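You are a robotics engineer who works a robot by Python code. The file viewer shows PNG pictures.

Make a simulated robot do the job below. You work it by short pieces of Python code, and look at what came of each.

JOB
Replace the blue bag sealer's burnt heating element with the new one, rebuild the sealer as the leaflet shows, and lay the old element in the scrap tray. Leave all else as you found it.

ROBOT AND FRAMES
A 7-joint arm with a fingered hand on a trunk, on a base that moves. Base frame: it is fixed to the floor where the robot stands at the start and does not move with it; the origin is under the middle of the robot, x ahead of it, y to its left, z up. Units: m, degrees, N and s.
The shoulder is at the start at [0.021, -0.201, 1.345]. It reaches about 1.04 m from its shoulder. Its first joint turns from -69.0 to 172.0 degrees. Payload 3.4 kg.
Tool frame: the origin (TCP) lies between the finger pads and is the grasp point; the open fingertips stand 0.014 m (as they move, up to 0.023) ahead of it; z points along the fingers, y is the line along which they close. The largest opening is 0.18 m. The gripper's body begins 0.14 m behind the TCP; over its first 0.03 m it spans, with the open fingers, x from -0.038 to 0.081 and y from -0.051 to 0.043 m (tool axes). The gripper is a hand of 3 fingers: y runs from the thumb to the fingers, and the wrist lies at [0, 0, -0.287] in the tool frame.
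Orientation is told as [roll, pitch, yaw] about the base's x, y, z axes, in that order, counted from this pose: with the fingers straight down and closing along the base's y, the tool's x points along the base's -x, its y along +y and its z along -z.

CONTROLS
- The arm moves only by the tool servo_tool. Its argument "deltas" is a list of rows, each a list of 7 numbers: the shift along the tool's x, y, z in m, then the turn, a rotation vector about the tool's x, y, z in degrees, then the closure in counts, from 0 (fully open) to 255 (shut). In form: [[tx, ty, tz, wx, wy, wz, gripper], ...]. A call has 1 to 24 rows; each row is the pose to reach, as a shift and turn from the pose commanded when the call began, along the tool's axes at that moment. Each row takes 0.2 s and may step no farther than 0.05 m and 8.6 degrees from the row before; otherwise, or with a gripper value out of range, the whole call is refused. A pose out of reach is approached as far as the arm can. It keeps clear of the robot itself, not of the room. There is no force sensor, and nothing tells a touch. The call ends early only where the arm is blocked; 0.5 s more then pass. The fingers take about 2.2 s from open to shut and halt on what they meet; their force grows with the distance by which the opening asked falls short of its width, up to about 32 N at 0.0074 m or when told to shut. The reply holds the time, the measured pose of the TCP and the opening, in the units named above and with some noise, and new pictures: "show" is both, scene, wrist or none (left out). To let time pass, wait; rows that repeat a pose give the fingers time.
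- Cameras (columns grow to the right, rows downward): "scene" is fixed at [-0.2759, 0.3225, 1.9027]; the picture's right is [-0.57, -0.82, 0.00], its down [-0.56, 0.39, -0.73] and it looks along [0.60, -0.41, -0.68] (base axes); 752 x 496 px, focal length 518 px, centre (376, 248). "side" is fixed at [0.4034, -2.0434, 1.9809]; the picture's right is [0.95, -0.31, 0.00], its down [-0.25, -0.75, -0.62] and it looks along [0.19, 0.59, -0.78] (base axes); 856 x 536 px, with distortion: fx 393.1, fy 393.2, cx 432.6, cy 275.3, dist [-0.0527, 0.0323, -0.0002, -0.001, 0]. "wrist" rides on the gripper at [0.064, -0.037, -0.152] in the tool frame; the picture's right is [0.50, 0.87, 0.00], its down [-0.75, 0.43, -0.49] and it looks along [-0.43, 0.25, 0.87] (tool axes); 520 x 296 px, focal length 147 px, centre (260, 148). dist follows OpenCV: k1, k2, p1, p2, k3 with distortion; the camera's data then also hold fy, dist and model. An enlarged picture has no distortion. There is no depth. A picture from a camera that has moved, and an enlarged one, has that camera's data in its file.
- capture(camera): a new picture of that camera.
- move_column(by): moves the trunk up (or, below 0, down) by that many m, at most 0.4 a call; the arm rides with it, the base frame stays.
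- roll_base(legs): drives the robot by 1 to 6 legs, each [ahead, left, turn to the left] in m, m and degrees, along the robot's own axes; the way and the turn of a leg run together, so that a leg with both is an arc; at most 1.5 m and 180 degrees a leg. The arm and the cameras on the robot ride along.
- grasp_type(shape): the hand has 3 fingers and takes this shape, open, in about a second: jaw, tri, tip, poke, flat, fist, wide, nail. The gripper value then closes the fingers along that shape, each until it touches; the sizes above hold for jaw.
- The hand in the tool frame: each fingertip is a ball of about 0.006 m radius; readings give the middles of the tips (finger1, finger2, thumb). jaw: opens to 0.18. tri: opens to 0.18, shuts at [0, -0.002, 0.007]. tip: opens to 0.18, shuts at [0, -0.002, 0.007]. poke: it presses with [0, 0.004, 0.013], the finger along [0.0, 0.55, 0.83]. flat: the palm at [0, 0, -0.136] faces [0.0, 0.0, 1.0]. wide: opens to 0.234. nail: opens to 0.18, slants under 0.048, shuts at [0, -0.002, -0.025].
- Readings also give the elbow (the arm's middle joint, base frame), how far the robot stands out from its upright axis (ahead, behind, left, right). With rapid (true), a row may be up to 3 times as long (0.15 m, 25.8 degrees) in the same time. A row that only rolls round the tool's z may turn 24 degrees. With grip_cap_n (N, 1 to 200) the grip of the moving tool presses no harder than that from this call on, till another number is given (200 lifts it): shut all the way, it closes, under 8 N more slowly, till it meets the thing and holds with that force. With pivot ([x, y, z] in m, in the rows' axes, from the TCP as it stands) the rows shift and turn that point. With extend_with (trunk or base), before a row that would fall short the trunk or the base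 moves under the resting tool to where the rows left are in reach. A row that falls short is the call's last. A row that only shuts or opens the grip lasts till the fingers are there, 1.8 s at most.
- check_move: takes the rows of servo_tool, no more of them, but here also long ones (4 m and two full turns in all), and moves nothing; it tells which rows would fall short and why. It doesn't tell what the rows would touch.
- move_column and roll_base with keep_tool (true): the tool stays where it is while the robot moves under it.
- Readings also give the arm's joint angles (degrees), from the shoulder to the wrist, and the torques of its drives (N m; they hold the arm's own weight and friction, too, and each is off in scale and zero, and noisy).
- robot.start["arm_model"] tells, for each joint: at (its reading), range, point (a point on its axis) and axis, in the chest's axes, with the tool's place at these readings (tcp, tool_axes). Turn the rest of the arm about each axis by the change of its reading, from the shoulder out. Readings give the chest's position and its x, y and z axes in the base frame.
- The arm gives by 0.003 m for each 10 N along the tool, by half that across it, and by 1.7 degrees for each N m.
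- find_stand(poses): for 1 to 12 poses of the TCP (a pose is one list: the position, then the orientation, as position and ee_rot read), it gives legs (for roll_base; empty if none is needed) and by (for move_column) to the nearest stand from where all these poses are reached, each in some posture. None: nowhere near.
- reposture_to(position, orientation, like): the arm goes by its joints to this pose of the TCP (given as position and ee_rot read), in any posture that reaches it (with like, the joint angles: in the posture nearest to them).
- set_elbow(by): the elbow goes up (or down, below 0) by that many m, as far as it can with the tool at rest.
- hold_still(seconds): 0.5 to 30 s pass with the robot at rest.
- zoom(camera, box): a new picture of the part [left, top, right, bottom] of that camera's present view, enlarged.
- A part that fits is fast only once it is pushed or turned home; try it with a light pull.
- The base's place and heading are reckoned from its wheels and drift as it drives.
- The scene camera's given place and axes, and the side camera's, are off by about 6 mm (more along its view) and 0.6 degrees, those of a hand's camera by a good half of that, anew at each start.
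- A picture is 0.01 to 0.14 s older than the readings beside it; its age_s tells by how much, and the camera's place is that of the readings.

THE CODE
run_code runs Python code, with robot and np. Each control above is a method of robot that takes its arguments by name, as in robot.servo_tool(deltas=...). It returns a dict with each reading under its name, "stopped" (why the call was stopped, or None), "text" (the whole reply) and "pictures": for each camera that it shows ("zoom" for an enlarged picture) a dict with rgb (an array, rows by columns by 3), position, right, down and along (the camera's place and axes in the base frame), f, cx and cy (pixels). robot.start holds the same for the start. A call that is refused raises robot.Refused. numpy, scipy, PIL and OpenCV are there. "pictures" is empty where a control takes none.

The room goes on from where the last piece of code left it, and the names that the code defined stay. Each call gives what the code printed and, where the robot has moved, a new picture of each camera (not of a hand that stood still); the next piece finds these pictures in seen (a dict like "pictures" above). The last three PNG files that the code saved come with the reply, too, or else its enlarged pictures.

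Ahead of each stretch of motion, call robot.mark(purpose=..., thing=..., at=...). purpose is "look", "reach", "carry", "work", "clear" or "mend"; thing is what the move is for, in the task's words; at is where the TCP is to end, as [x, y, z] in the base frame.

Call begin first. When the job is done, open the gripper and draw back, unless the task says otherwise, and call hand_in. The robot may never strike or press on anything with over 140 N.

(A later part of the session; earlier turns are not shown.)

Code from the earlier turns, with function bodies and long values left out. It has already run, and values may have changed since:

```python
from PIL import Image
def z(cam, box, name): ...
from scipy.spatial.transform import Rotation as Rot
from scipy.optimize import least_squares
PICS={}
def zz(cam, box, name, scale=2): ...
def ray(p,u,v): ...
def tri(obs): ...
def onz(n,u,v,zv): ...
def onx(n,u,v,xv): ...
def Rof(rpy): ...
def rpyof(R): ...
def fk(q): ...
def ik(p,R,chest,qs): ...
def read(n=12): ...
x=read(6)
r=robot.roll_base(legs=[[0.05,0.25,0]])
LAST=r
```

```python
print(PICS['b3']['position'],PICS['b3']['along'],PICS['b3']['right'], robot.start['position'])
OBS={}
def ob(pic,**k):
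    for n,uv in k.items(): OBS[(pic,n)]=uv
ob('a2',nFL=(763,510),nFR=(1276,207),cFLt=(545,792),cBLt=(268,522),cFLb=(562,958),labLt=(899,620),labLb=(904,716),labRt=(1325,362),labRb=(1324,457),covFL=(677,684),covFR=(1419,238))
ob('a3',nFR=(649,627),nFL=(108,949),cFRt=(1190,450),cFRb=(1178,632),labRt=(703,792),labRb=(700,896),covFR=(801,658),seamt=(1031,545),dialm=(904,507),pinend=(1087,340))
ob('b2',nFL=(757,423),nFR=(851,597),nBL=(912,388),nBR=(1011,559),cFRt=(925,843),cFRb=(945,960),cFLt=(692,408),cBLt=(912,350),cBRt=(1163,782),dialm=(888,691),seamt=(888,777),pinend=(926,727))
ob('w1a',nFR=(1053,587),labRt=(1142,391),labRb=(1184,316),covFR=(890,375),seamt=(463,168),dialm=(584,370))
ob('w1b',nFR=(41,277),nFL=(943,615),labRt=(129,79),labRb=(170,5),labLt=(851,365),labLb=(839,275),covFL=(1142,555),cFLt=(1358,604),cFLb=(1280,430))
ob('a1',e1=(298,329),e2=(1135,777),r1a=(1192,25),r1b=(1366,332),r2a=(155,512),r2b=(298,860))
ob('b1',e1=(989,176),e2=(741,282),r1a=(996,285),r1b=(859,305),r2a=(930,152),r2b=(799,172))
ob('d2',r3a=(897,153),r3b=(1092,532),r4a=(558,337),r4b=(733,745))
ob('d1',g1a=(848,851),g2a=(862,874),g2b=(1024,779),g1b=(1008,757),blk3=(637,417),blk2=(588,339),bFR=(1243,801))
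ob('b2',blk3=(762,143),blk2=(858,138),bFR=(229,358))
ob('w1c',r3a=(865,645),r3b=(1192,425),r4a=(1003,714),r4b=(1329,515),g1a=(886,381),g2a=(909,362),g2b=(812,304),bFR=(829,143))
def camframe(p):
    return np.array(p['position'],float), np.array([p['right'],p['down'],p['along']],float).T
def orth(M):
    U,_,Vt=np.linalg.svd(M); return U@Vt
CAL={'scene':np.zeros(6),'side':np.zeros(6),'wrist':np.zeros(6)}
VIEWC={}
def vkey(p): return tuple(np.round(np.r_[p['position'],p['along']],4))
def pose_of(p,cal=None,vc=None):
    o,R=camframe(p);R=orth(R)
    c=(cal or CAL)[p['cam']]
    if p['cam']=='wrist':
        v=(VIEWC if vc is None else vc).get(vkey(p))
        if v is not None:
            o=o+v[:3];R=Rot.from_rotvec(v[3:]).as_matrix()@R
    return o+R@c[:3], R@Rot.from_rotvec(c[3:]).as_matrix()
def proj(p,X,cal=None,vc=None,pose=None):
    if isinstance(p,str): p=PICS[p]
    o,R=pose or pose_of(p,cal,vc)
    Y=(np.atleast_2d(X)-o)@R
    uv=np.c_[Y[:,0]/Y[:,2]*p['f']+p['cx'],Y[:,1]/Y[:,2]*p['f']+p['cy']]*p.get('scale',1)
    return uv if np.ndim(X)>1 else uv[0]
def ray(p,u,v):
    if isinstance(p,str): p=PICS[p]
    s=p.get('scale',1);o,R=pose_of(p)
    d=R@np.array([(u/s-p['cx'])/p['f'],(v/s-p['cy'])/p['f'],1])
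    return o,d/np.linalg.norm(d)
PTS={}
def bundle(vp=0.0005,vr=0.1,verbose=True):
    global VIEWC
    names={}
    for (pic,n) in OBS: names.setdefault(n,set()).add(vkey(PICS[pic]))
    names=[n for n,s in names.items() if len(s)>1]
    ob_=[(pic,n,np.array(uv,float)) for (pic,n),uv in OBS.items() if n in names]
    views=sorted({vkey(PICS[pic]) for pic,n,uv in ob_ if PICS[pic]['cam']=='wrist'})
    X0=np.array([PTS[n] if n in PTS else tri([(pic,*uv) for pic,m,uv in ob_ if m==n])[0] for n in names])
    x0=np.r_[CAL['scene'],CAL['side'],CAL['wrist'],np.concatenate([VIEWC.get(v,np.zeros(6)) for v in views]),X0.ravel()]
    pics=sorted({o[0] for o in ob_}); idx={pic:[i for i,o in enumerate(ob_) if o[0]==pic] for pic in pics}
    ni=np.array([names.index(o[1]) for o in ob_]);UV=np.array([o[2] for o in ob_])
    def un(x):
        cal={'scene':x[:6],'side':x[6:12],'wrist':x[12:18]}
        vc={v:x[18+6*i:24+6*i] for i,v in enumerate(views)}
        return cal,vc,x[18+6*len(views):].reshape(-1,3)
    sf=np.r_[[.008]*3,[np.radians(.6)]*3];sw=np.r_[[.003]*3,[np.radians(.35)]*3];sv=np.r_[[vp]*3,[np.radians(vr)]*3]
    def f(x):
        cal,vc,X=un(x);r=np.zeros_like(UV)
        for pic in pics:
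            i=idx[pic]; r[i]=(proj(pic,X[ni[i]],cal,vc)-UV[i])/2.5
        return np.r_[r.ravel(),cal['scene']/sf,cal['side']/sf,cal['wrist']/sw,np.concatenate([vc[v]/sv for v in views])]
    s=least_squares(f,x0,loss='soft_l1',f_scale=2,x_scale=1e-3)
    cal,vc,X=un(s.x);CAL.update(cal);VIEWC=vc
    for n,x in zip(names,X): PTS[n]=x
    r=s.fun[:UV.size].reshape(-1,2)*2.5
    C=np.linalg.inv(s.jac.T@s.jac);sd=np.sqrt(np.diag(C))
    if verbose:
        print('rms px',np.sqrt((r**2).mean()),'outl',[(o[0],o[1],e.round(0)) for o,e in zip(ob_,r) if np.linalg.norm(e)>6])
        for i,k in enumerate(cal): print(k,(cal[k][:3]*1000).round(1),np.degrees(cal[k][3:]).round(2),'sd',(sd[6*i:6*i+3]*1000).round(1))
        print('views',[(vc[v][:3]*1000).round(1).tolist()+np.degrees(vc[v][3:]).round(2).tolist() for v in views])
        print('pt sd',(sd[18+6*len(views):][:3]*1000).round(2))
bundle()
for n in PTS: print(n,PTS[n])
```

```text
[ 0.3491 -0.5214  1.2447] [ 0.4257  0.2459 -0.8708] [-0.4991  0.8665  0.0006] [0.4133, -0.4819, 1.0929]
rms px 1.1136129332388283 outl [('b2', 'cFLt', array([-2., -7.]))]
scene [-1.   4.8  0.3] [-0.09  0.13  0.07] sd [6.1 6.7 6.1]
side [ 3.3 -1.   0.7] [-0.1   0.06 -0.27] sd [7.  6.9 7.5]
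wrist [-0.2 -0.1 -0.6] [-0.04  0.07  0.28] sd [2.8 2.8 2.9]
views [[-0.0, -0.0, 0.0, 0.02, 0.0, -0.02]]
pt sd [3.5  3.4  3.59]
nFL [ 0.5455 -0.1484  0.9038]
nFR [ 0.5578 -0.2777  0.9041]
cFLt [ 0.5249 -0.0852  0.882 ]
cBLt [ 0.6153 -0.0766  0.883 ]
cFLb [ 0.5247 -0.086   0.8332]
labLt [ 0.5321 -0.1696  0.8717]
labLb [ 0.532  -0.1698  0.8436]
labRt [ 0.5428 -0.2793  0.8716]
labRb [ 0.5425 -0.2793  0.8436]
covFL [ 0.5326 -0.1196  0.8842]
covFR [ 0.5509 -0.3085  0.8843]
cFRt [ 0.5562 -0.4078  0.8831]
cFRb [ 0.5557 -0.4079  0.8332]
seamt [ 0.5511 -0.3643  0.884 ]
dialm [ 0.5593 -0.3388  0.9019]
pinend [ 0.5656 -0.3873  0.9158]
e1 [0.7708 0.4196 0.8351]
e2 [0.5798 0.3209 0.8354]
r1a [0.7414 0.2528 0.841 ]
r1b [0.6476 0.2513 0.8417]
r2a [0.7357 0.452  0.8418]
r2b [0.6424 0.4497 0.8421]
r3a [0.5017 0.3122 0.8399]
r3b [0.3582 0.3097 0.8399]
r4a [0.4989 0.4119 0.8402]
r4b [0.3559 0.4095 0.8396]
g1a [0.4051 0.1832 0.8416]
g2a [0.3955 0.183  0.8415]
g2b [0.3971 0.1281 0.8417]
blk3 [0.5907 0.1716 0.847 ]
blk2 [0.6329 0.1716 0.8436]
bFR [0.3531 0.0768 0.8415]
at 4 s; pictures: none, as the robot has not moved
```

```python
from scipy.spatial.transform import Slerp
class S: pass
S.p=np.array([0.4632,-0.2352,1.0128]);S.R=Rof([0.1,0.05,0]);S.g=0;S.log=[]
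CAMT=np.array([0.064,-0.037,-0.152])
_w=PICS['w1a'];RC=Rof([0.1,0.05,0]).T@orth(camframe(_w)[1])
# nominal camera axes in the tool frame
_r=np.array([.5,np.sqrt(3)/2,0]);_a0=np.array([-np.sqrt(3)/2,.5,0]);_t=np.radians(29.4)
_a=_a0*np.sin(_t)+np.array([0,0,1])*np.cos(_t);RC=np.array([_r,np.cross(_a,_r),_a]).T
def camtool(p):
    o,R=camframe(p);Rt=orth(R)@RC.T
    return o-Rt@CAMT,Rt
def G(gap): return int(round(np.clip(255*(1-gap/0.18),0,255)))
def asR(a):
    if a is None: return None
    if np.ndim(a)==0: return Rof([0,0,a])
    return np.array(a) if np.ndim(a)==2 else Rof(a)
def plan(wps,v=0.04,w=7.5,blend=0.03,ease=True,vend=None,nmin=1):
    """wps: (p,orient,grip). returns list of (p,R,g)"""
    P=[S.p.copy()];Rs=[S.R.copy()];Gs=[S.g]
    for wp in wps:
        P.append(P[-1] if wp[0] is None else np.array(wp[0],float))
        Rs.append(Rs[-1] if len(wp)<2 or wp[1] is None else asR(wp[1]))
        Gs.append(Gs[-1] if len(wp)<3 or wp[2] is None else wp[2])
    P=np.array(P);n=len(P)
    rv=[np.zeros(3)]
    for i in range(1,n): rv.append(rv[-1]+Rot.from_matrix(Rs[i]@Rs[i-1].T).as_rotvec())
    sl=Slerp(np.arange(n),Rot.from_matrix(np.array(Rs)))
    L=np.linalg.norm(np.diff(P,axis=0),axis=1)
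    ts=np.linspace(0,n-1,400*(n-1)+1)
    Q=np.array([np.interp(ts,np.arange(n),P[:,k]) for k in range(3)]).T
    for i in range(1,n-1):
        if L[i-1]<1e-4 or L[i]<1e-4: continue
        b=min(blend,L[i-1]*.5,L[i]*.5);a0=i-b/L[i-1];a1=i+b/L[i]
        A=P[i]+(P[i-1]-P[i])*b/L[i-1];B=P[i]+(P[i+1]-P[i])*b/L[i]
        m=(ts>=a0)&(ts<=a1);s=np.where(ts[m]<i,.5*(ts[m]-a0)/max(i-a0,1e-9),.5+.5*(ts[m]-i)/max(a1-i,1e-9))[:,None]
        Q[m]=(1-s)**2*A+2*s*(1-s)*P[i]+s**2*B
    RR=sl(ts);dang=np.degrees((RR[1:]*RR[:-1].inv()).magnitude());dp=np.linalg.norm(np.diff(Q,axis=0),axis=1)
    vs=np.atleast_1d(v);seg=np.minimum(ts[:-1].astype(int),n-2);vv=vs[np.minimum(seg,len(vs)-1)]
    gg=np.interp(ts,np.arange(n),Gs)
    c=np.r_[0,np.cumsum(np.maximum(np.maximum(dp/vv,dang/w),np.abs(np.diff(gg))/24.)+1e-9)]
    T=c[-1]
    if ease and T>1.5:
        ta=min(2.0,T/1.5);N=int(np.ceil(T+ta));N=max(N,nmin);tt=np.arange(1,N+1)/N*(T+ta)
        s=np.where(tt<ta,tt**2/(2*ta),np.where(tt>T,T-(T+ta-tt)**2/(2*ta),tt-ta/2))
    else:
        N=max(nmin,int(np.ceil(T-1e-3)));s=np.arange(1,N+1)/N*T
    tq=np.clip(np.interp(s,c,ts),0,n-1);tq[-1]=n-1
    return [(np.array([np.interp(t,ts,Q[:,k]) for k in range(3)]),sl([t]).as_matrix()[0],int(round(np.interp(t,np.arange(n),Gs)))) for t in tq]
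def torows(seq):
    return [[*map(float,S.R.T@(p-S.p)),*map(float,np.degrees(Rot.from_matrix(S.R.T@R).as_rotvec())),int(g)] for p,R,g in seq]
def report(r,quiet=False):
    global LAST
    LAST=r
    w=robot.capture(camera='wrist')['pictures']['wrist'];pc,Rc=camtool(w);S.pc=pc;S.Rc=Rc
    S.log.append((S.p.copy(),S.R.copy(),np.array(r['position']),np.array(r['ee_rot']),pc,Rc,r['joint angles'],r['joint torques'],r['fingertips']))
    if not quiet:
        print('t',r['time_s'],'stop',r['stopped'],'| cmd',S.p,rpyof(S.R).round(1),'| read-cmd',((np.array(r['position'])-S.p)*1000).round(1),'cam-cmd',((pc-S.p)*1000).round(1),np.degrees(Rot.from_matrix(Rc@S.R.T).as_rotvec()).round(2))
        print('  gap',r['finger_gap'],'tips',(np.array(r['fingertips'])*1000).round(1).tolist(),'q',r['joint angles'],'tq',r['joint torques'])
def run(seq,check=True,quiet=False,**kw):
    r=None
    while seq:
        part,seq=seq[:24],seq[24:];rows=torows(part)
        if check:
            c=robot.check_move(deltas=rows)['text']
            if not c.startswith('every row is in reach'):
                print('CHECK:',c); raise RuntimeError('not in reach')
        r=robot.servo_tool(deltas=rows,**kw)
        S.p,S.R,S.g=part[-1]
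        if r['stopped']:
            print('STOPPED',r['text']);break
    report(r,quiet);return r
def go(*wps,v=0.04,w=7.5,blend=0.03,ease=True,nmin=1,**kw):
    return run(plan(wps,v,w,blend,ease,nmin=nmin),**kw)
def grip(g,n=1,**kw):
    return run([(S.p.copy(),S.R.copy(),g)]*n,check=False,**kw)
print(camtool(PICS['w1a'])[0],rpyof(camtool(PICS['w1a'])[1]),camtool(PICS['b3'])[0],rpyof(camtool(PICS['b3'])[1]))
robot.mark(purpose='reach',thing='hinge pin',at=[0.56,-0.388,0.965])
go(([0.54,-0.37,1.0],30,G(0.06)),([0.56,-0.388,0.965],35.5,G(0.035)))
```

```text
[ 0.463  -0.2353  1.0126] [ 0.0622 -0.0421  0.0685] [ 0.4132 -0.4843  1.0928] [ 0.0547 -0.0227 -0.0563]
t 7.7 stop None | cmd [ 0.56  -0.388  0.965] [ 0.   0.  35.5] | read-cmd [-1.7  3.1  4. ] cam-cmd [-2.9  1.1  2.8] [-0.01 -0.21 -0.13]
  gap 0.0344 tips [[20.2, 11.9, 6.6], [-20.7, 12.4, 6.9], [0.2, -24.1, 6.8]] q [53.3, 69.8, -31.4, 61.6, -112.2, 102.5, 37.4] tq [14.63, 13.76, 7.37, 3.79, 0.84, 0.16, -0.12]
at 8 s; pictures: scene, wrist, side
```

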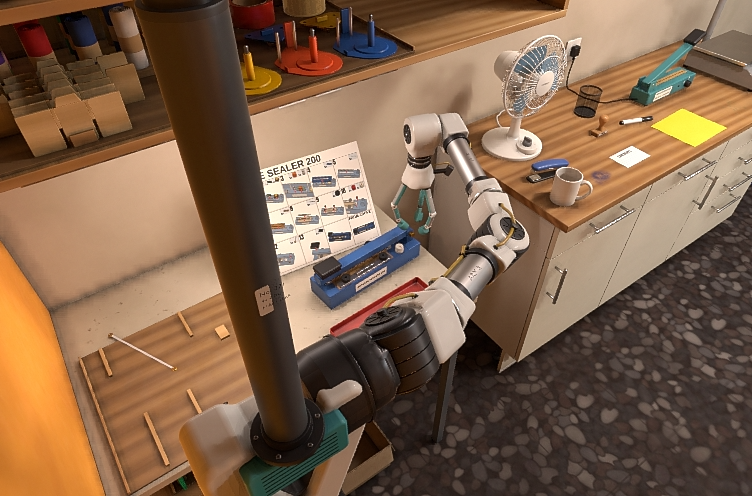

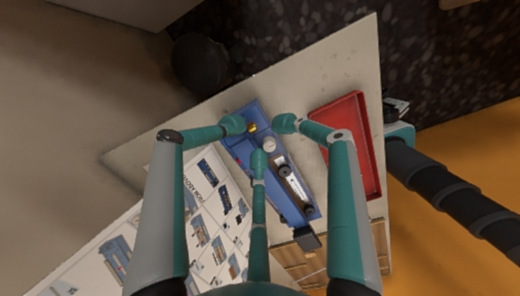

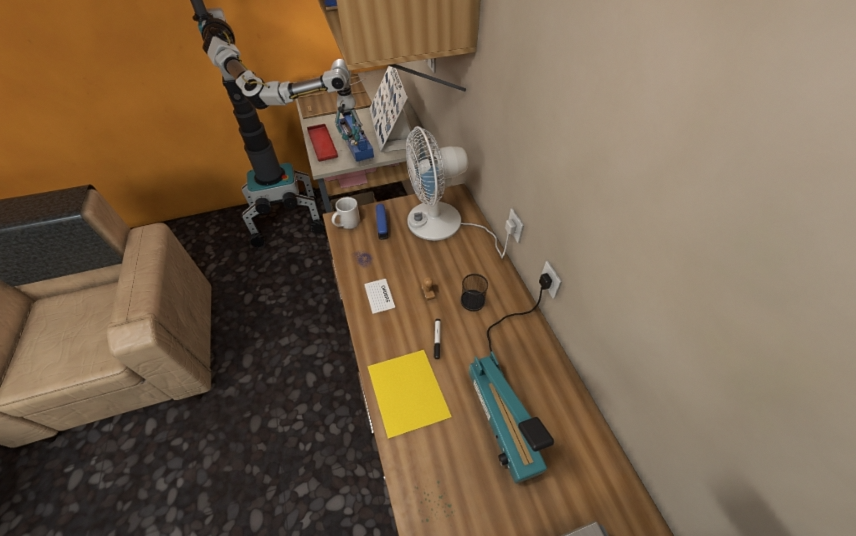

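```python
zz('wrist',[210,95,310,152],'w2a',3)
zz('wrist',[225,130,335,230],'w2b',3)
zz('scene',[370,185,450,265],'s2',2)
print(robot.check_move(deltas=[[0,0,0,0,0,0,S.g]])['text'])
```

```text
every row is in reach
fingertips at the last pose, as now bent (base frame): [[0.535, -0.387, 0.96], [0.569, -0.363, 0.96], [0.573, -0.405, 0.96]]
at 8 s; pictures: scene, wrist, side, w2a.png, w2b.png, s2.png
```

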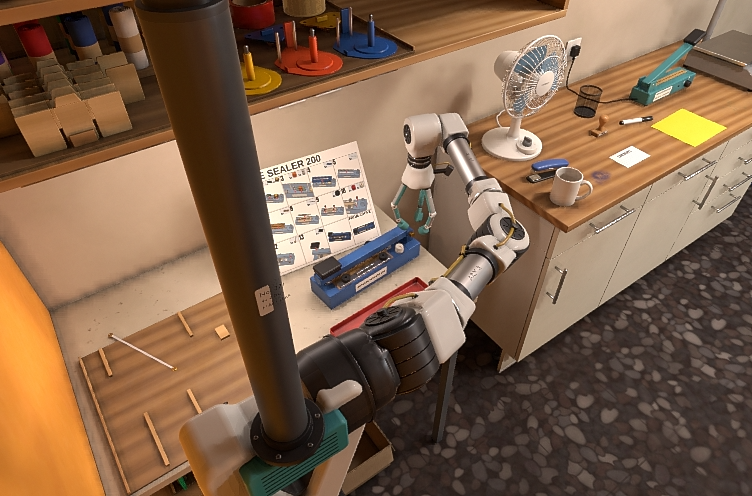

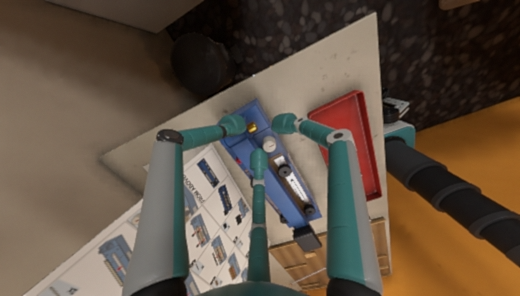

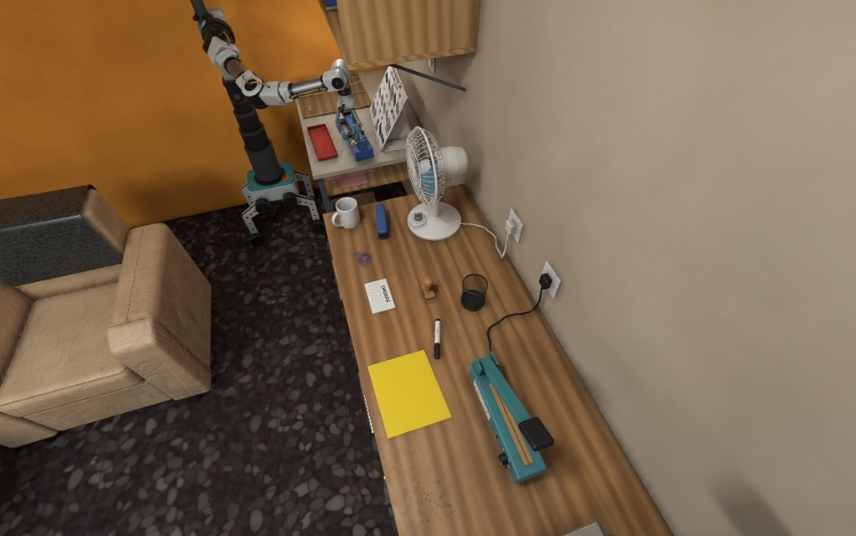

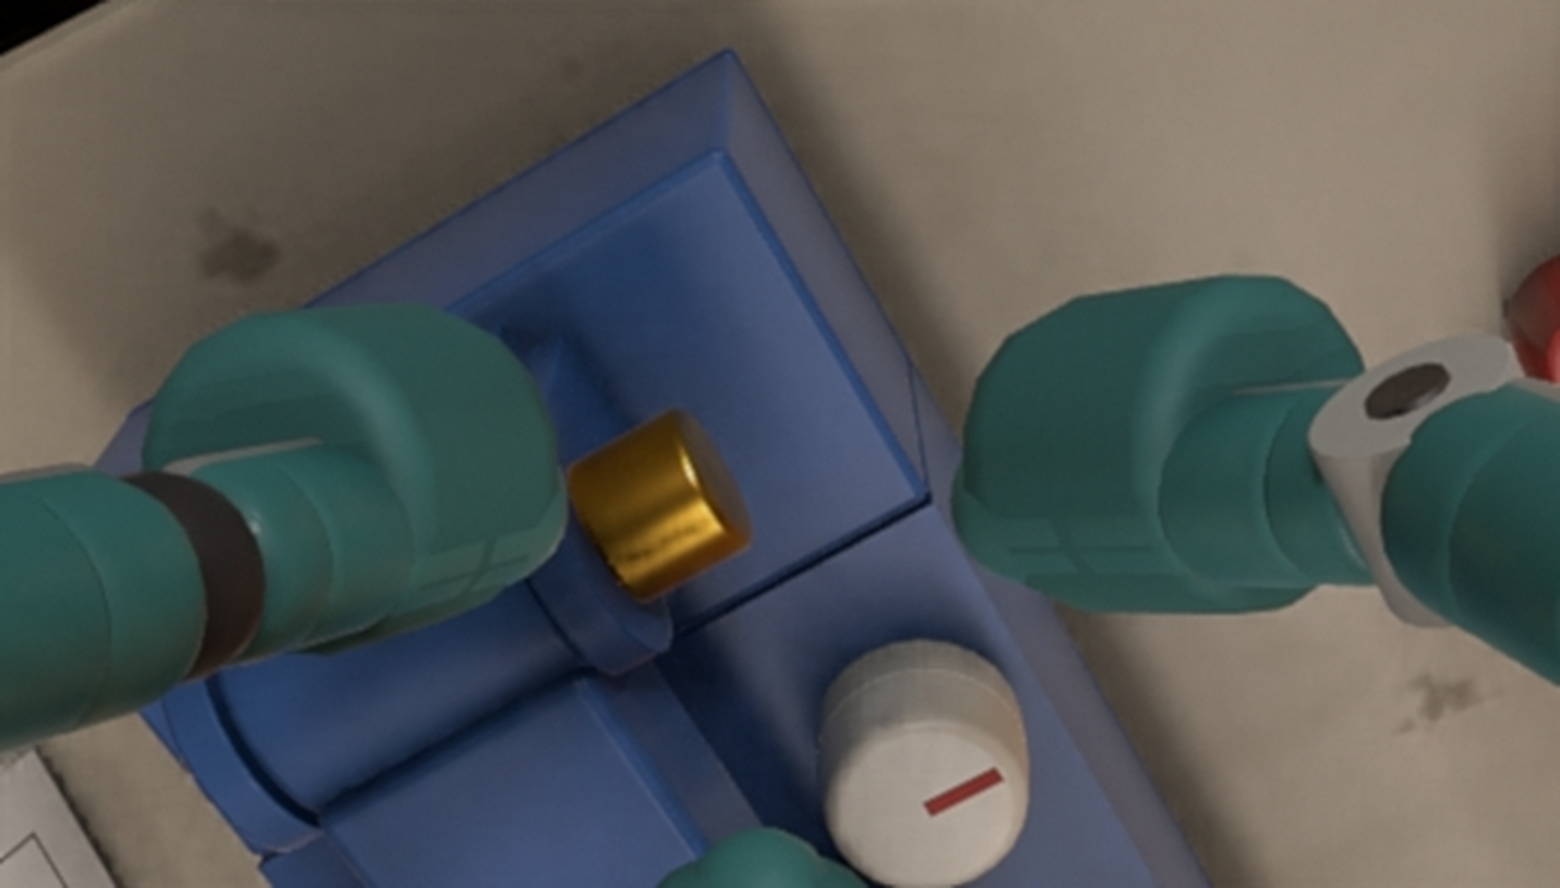

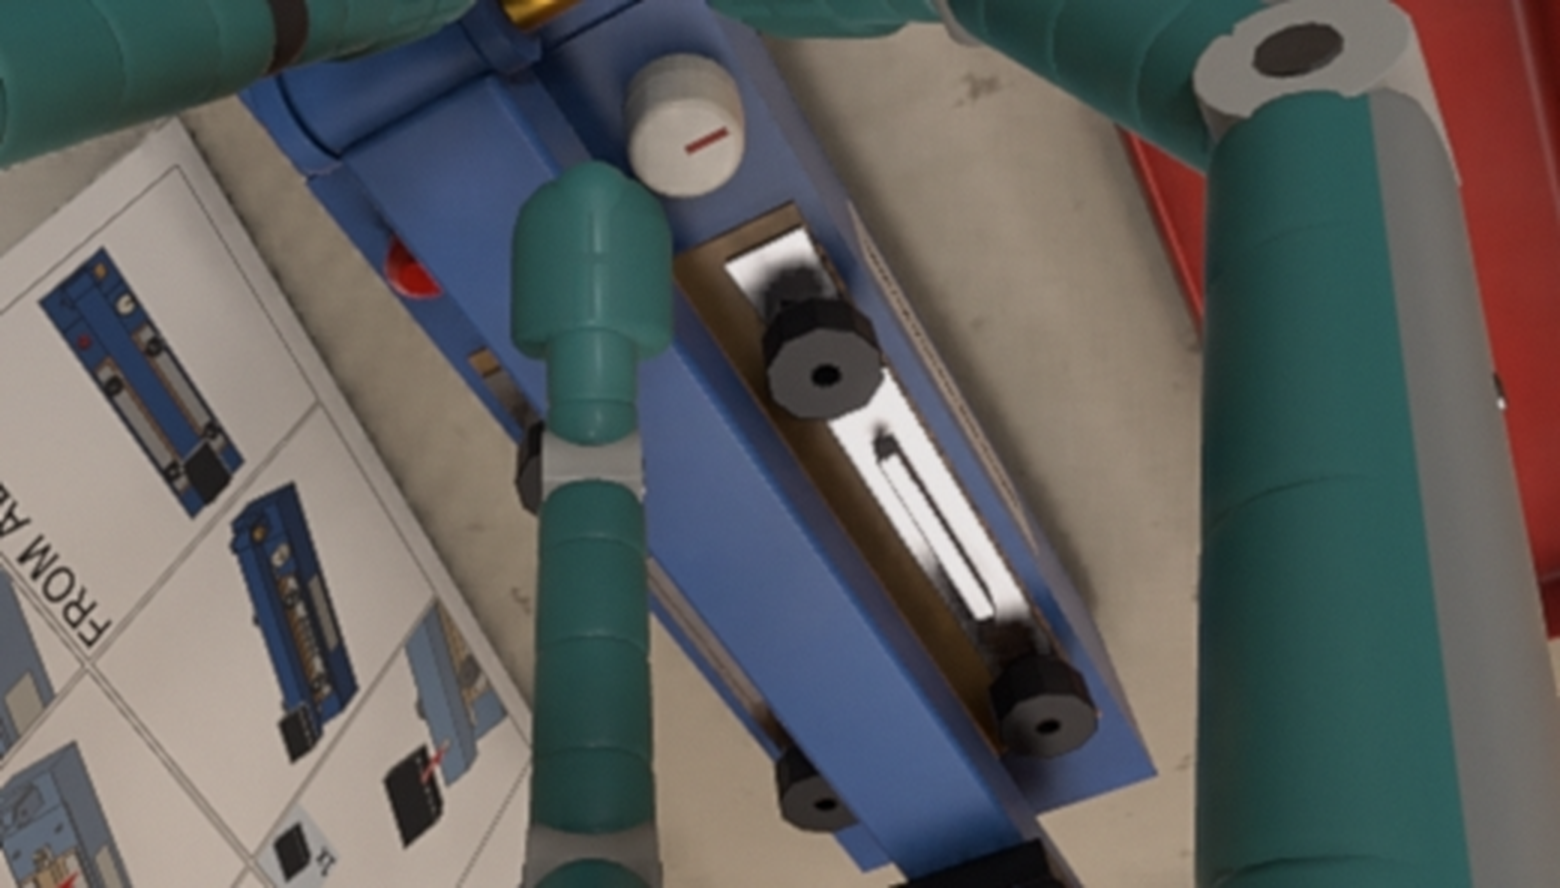

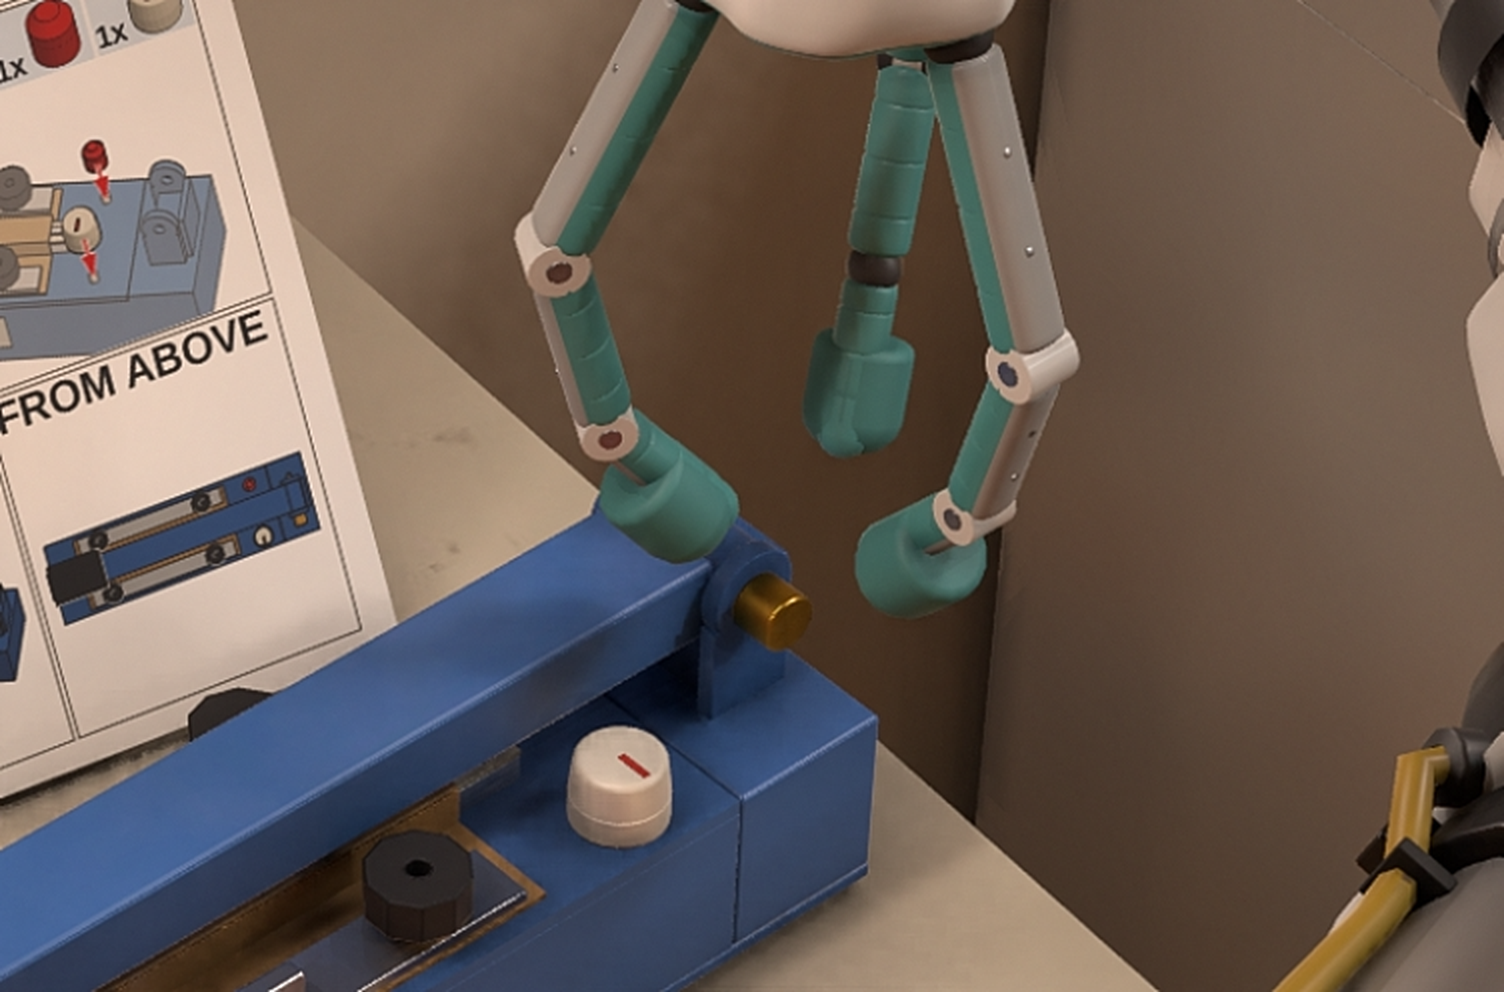

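```python
ob('w2a',cFRt=(721,150),cFRb=(729,49),seamt=(932,498),dialm=(963,792),pinend=(715,476))
ob('w2b',dialm=(707,141),nFR=(825,375),nFL=(1048,726),nBL=(825,804),cFLt=(1157,773),cBLt=(864,870),covFR=(794,201))
bundle()
def setframe():
    global SO,SU,SV,SM,SYAW
    d=(PTS['nFR']-PTS['nFL'])+(PTS['cFRt']-PTS['cFLt'])+(PTS['covFR']-PTS['covFL']);d[2]=0
    SU=d/np.linalg.norm(d);SV=np.cross([0,0,1],SU);SM=np.array([SU,SV,[0,0,1]]).T
    SO=(PTS['nFR']+PTS['nFL'])/2+SV*0.0305;SO[2]=(PTS['cFRt'][2]+PTS['cFLt'][2])/2
    SYAW=np.degrees(np.arctan2(SV[1],SV[0]))
def W(u,v,w): return SO+SM@np.array([u,v,w])/1000
def L(X): return (np.array(X)-SO)@SM*1000
setframe();print(SO,SYAW)
for n in PTS:
    if PTS[n][1]<0: print(n,PTS[n],L(PTS[n]).round(1))
from PIL import ImageDraw
def overlay(name,lines,out=None,crop=None,col=(0,255,0),gain=1.0):
    p=PICS[name];im=Image.fromarray(np.clip((p['rgb']/255.)**(1/gain)*255,0,255).astype('uint8'));s=p['scale']
    im=im.resize((int(im.width*s),int(im.height*s)),Image.LANCZOS);d=ImageDraw.Draw(im)
    for l in lines:
        uv=proj(p,np.atleast_2d(l))
        if len(uv)==1: d.line([uv[0,0]-6,uv[0,1],uv[0,0]+6,uv[0,1]],fill=col);d.line([uv[0,0],uv[0,1]-6,uv[0,0],uv[0,1]+6],fill=col)
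        else: d.line([tuple(x) for x in uv],fill=col,width=1)
    if crop: im=im.crop(crop)
    im.save((out or name+'_o')+'.png')
def circ(c,ax,r,n=40):
    ax=np.array(ax,float);ax/=np.linalg.norm(ax);a=np.cross(ax,[0.3,0.5,0.81]);a/=np.linalg.norm(a);b=np.cross(ax,a)
    t=np.linspace(0,2*np.pi,n+1)[:,None];return c+r*(np.cos(t)*a+np.sin(t)*b)
pe=L(PTS['pinend'])
ls=[circ(W(pe[0],pe[1],pe[2]),SV,.007),circ(W(pe[0],pe[1]+12,pe[2]),SV,.007),circ(W(pe[0],pe[1]+12,pe[2]),SV,.013),circ(W(pe[0],pe[1]+17,pe[2]),SV,.013),circ(W(pe[0],15.5,pe[2]),SV,.013)]
overlay('w2a',ls);overlay('a3',ls);overlay('b2',ls)
```

```text
rms px 1.0618202776100845 outl [('b2', 'cFLt', array([-2., -8.]))]
scene [-0.7  4.9  2. ] [-0.09  0.19  0.06] sd [5.7 6.6 5.7]
side [ 2.  -2.5  0.5] [-0.17  0.03 -0.2 ] sd [6.5 6.3 7.3]
wrist [-0.7 -1.4 -1.4] [-0.02  0.09  0.29] sd [1.7 2.2 2.8]
views [[-0.1, 0.0, 0.0, 0.02, 0.02, -0.02], [0.1, -0.0, -0.0, -0.0, -0.01, 0.0]]
pt sd [1.8  1.65 3.54]
[ 0.5805 -0.2113  0.8831] 5.471260285474764
nFL [ 0.544  -0.1496  0.9041] [-64.9 -30.5  21. ]
nFR [ 0.5563 -0.2788  0.9043] [ 64.9 -30.5  21.2]
cFLt [ 0.5233 -0.0866  0.8826] [-129.6  -45.    -0.5]
cBLt [ 0.6139 -0.0782  0.883 ] [-129.3   45.9   -0.1]
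cFLb [ 0.5232 -0.0874  0.8337] [-128.8  -45.2  -49.4]
labLt [ 0.5306 -0.1708  0.8722] [-45.1 -45.8 -10.9]
labLb [ 0.5305 -0.1711  0.8441] [-44.8 -46.  -39. ]
labRt [ 0.5412 -0.2804  0.8721] [ 65.  -45.7 -11. ]
labRb [ 0.5409 -0.2803  0.8442] [ 64.9 -46.  -38.9]
covFL [ 0.5311 -0.1209  0.8846] [-94.7 -40.5   1.5]
covFR [ 0.5492 -0.3094  0.885 ] [ 94.6 -40.5   1.8]
cFRt [ 0.5543 -0.4086  0.8836] [193.9 -44.9   0.5]
cFRb [ 0.5542 -0.409   0.8337] [194.2 -45.  -49.4]
seamt [ 0.5495 -0.3652  0.8844] [150.3 -45.6   1.3]
dialm [ 0.5577 -0.3397  0.9024] [125.7 -35.   19.3]
pinend [ 0.5639 -0.3881  0.9162] [174.4 -33.4  33.1]
nBL [ 0.604  -0.1504  0.9086] [-58.4  29.2  25.5]
at 8 s; pictures: w2a_o.png, a3_o.png, b2_o.png
```

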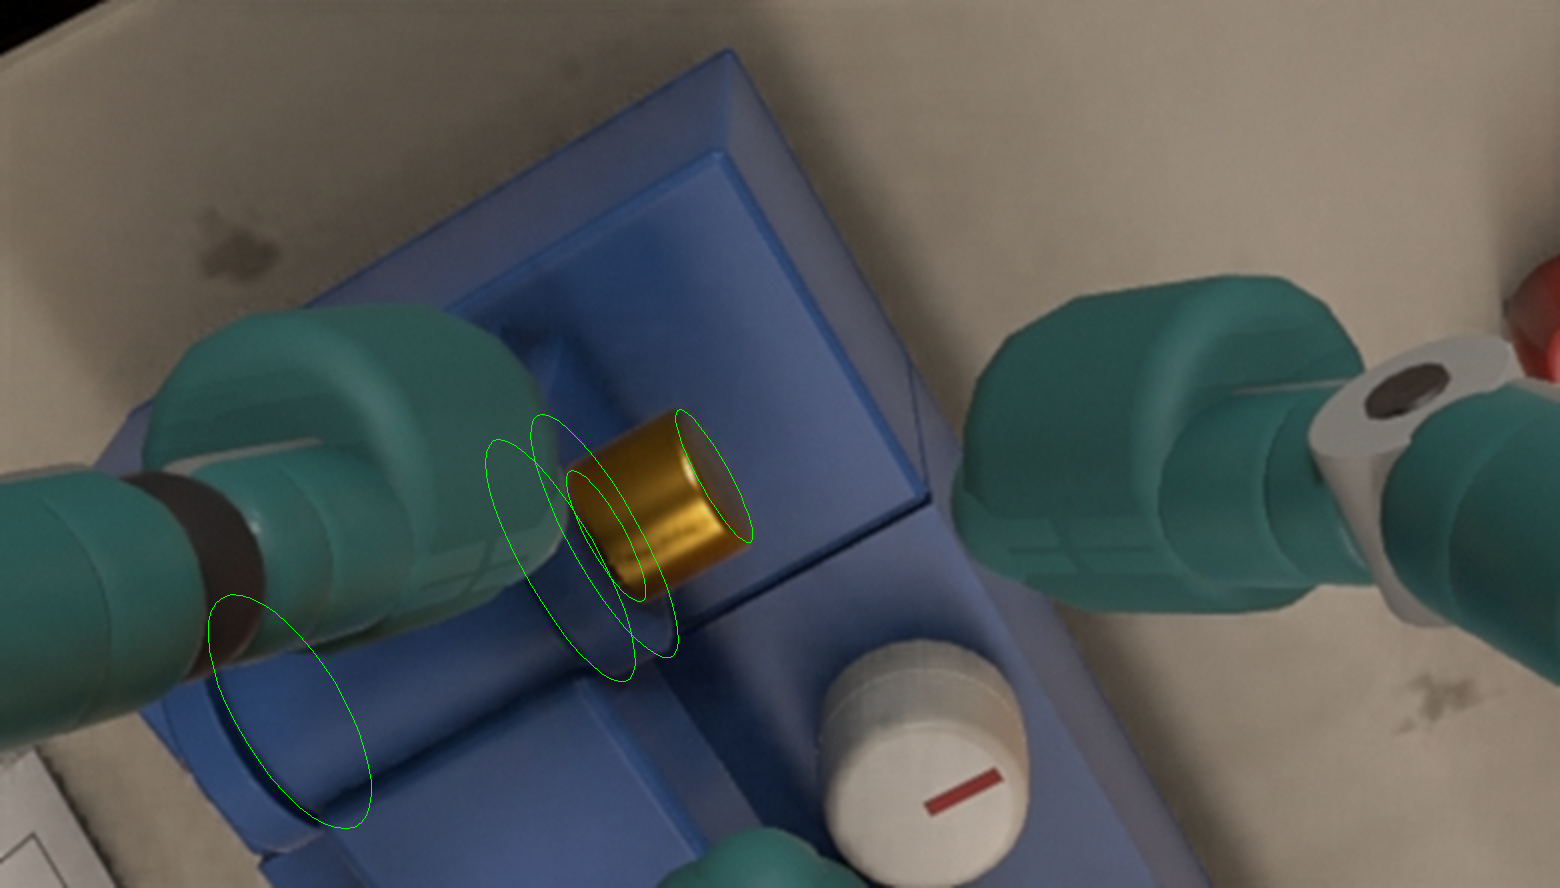

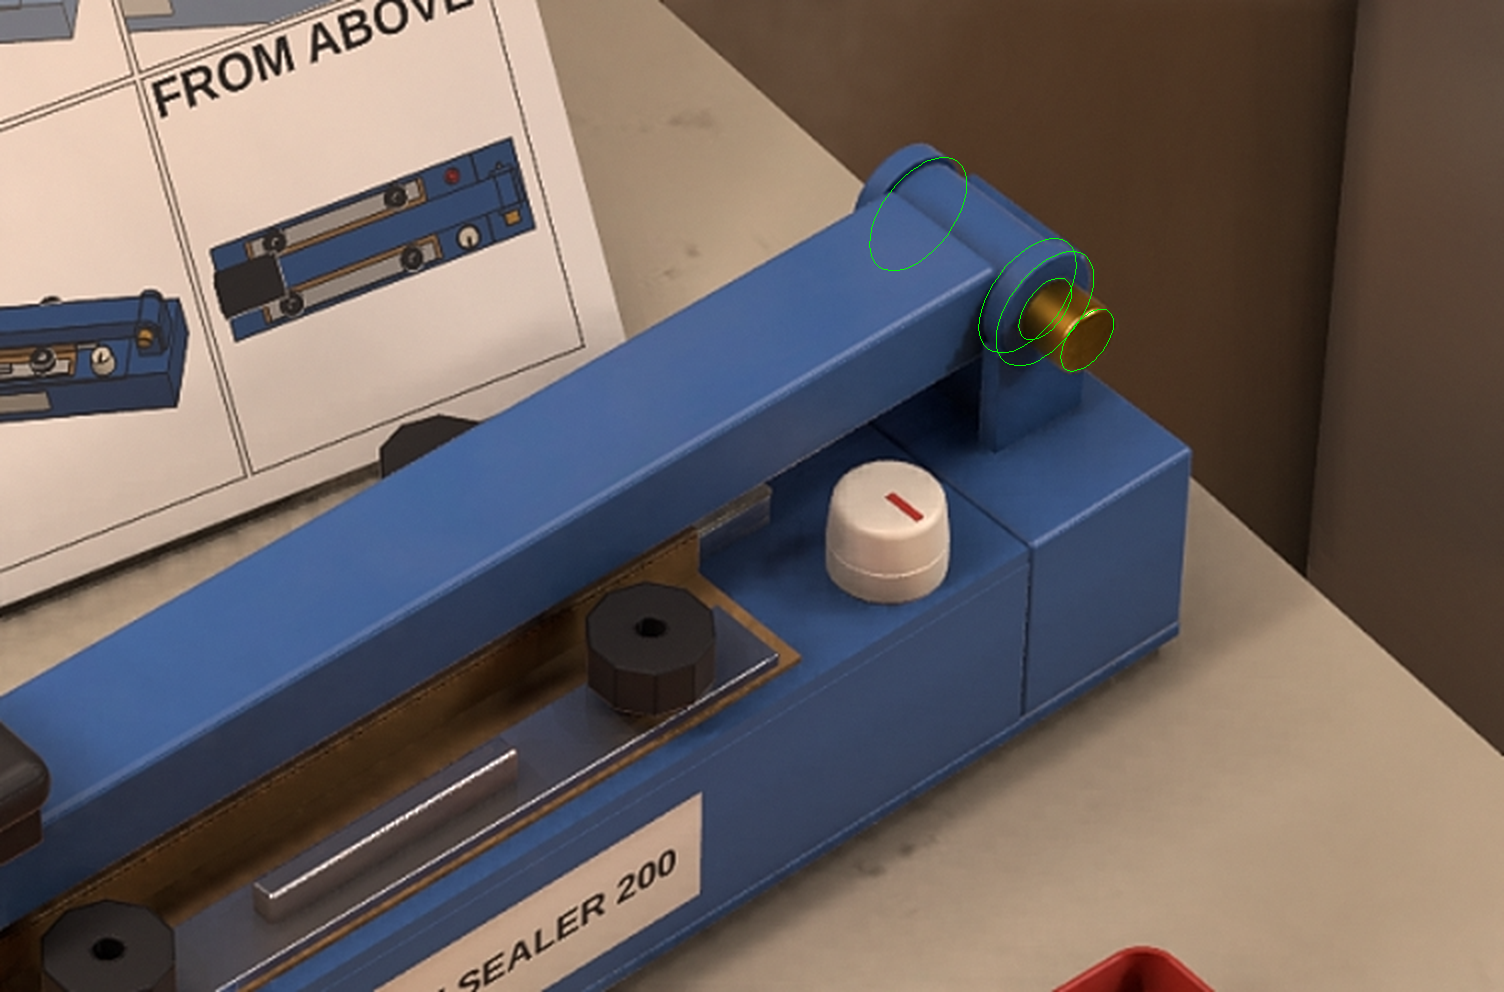

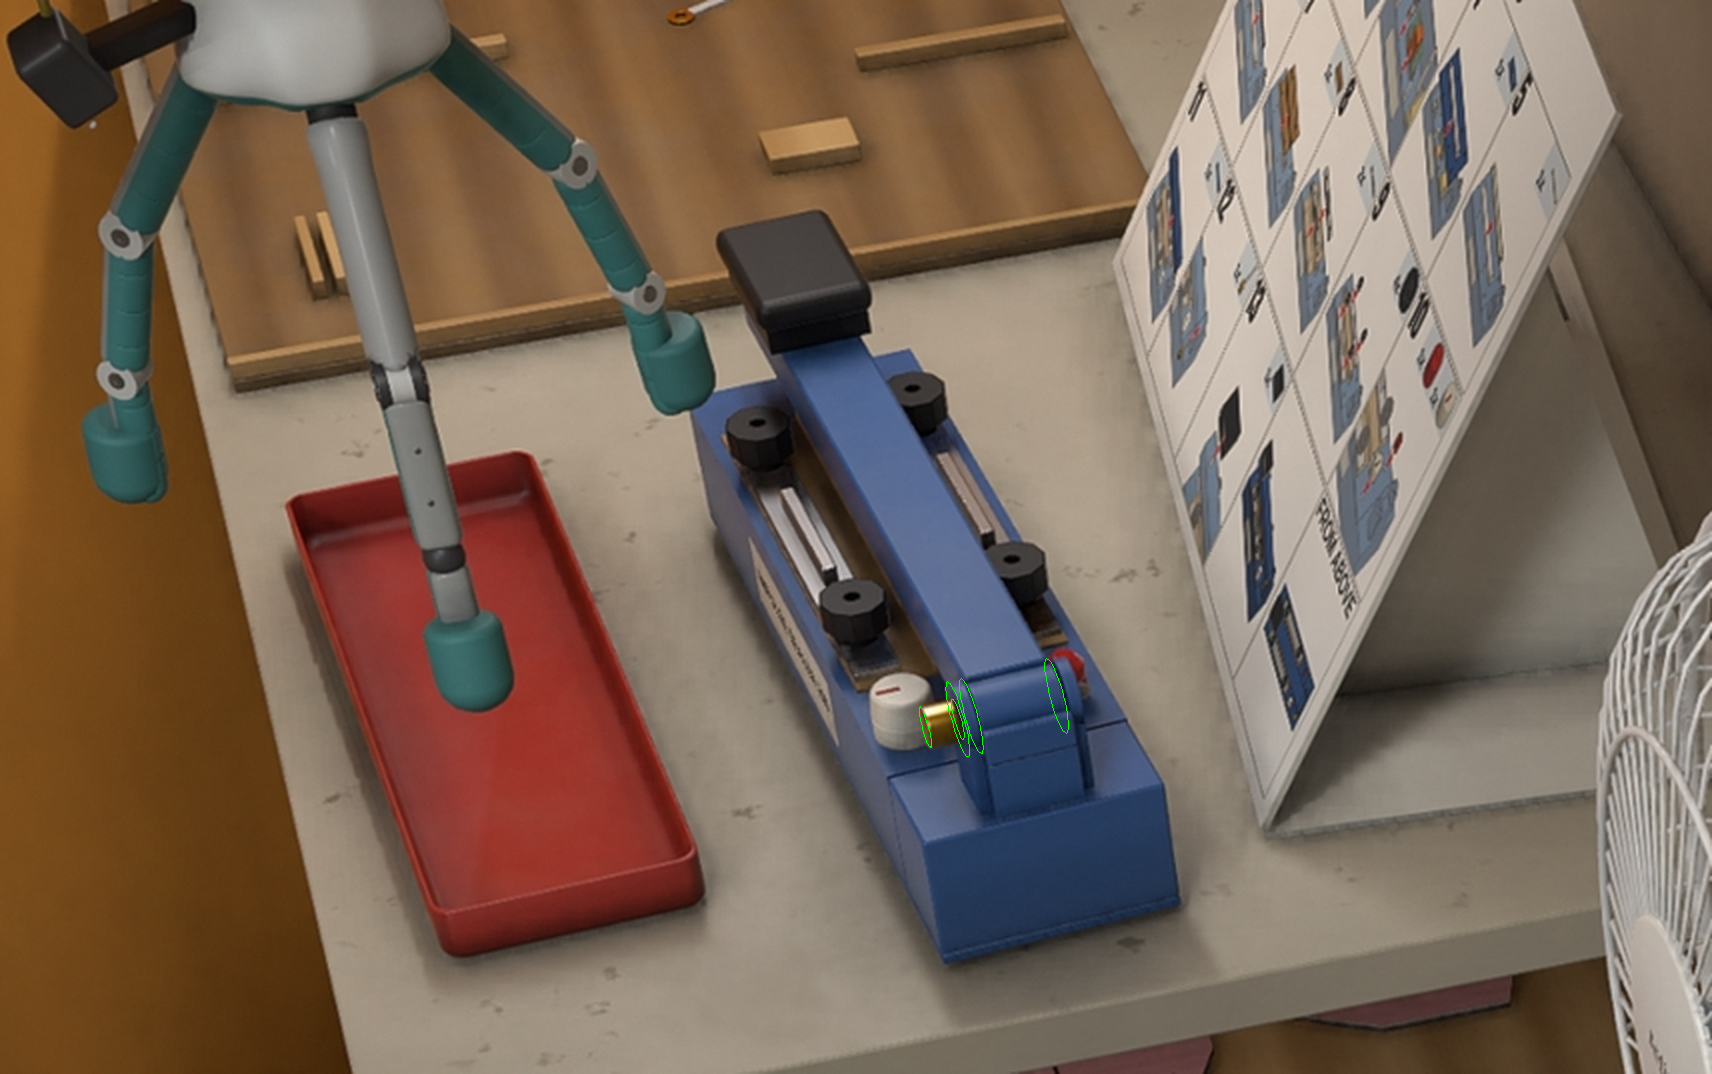

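```python
def toolpose(p):
    o,R=camframe(p);R=orth(R);v=VIEWC.get(vkey(p))
    if v is not None: o=o+v[:3];R=Rot.from_rotvec(v[3:]).as_matrix()@R
    Rt=R@RC.T;return o-Rt@CAMT,Rt
def sph(name,c,r):
    o,_=pose_of(PICS[name]);d=c-o;D=np.linalg.norm(d)
    return circ(c-d/D*r*r/D,d,r*np.sqrt(1-(r/D)**2))
tp,tR=toolpose(PICS['w2a']);tips=np.array(LAST['fingertips'])
zz('wrist',[225,105,305,175],'w2c',3)
zz('scene',[385,205,440,245],'s2b',2)
for n in ('w2c','s2b'): overlay(n,[sph(n,tp+tR@t,.006) for t in tips],gain=1.4)
tp0,tR0=toolpose(PICS['e3'])
overlay('e3',[sph('e3',tp0+tR0@t,.006) for t in np.array(robot.start['fingertips'])],gain=1.4)
```

```text
at 8 s; pictures: w2c_o.png, s2b_o.png, e3_o.png
```

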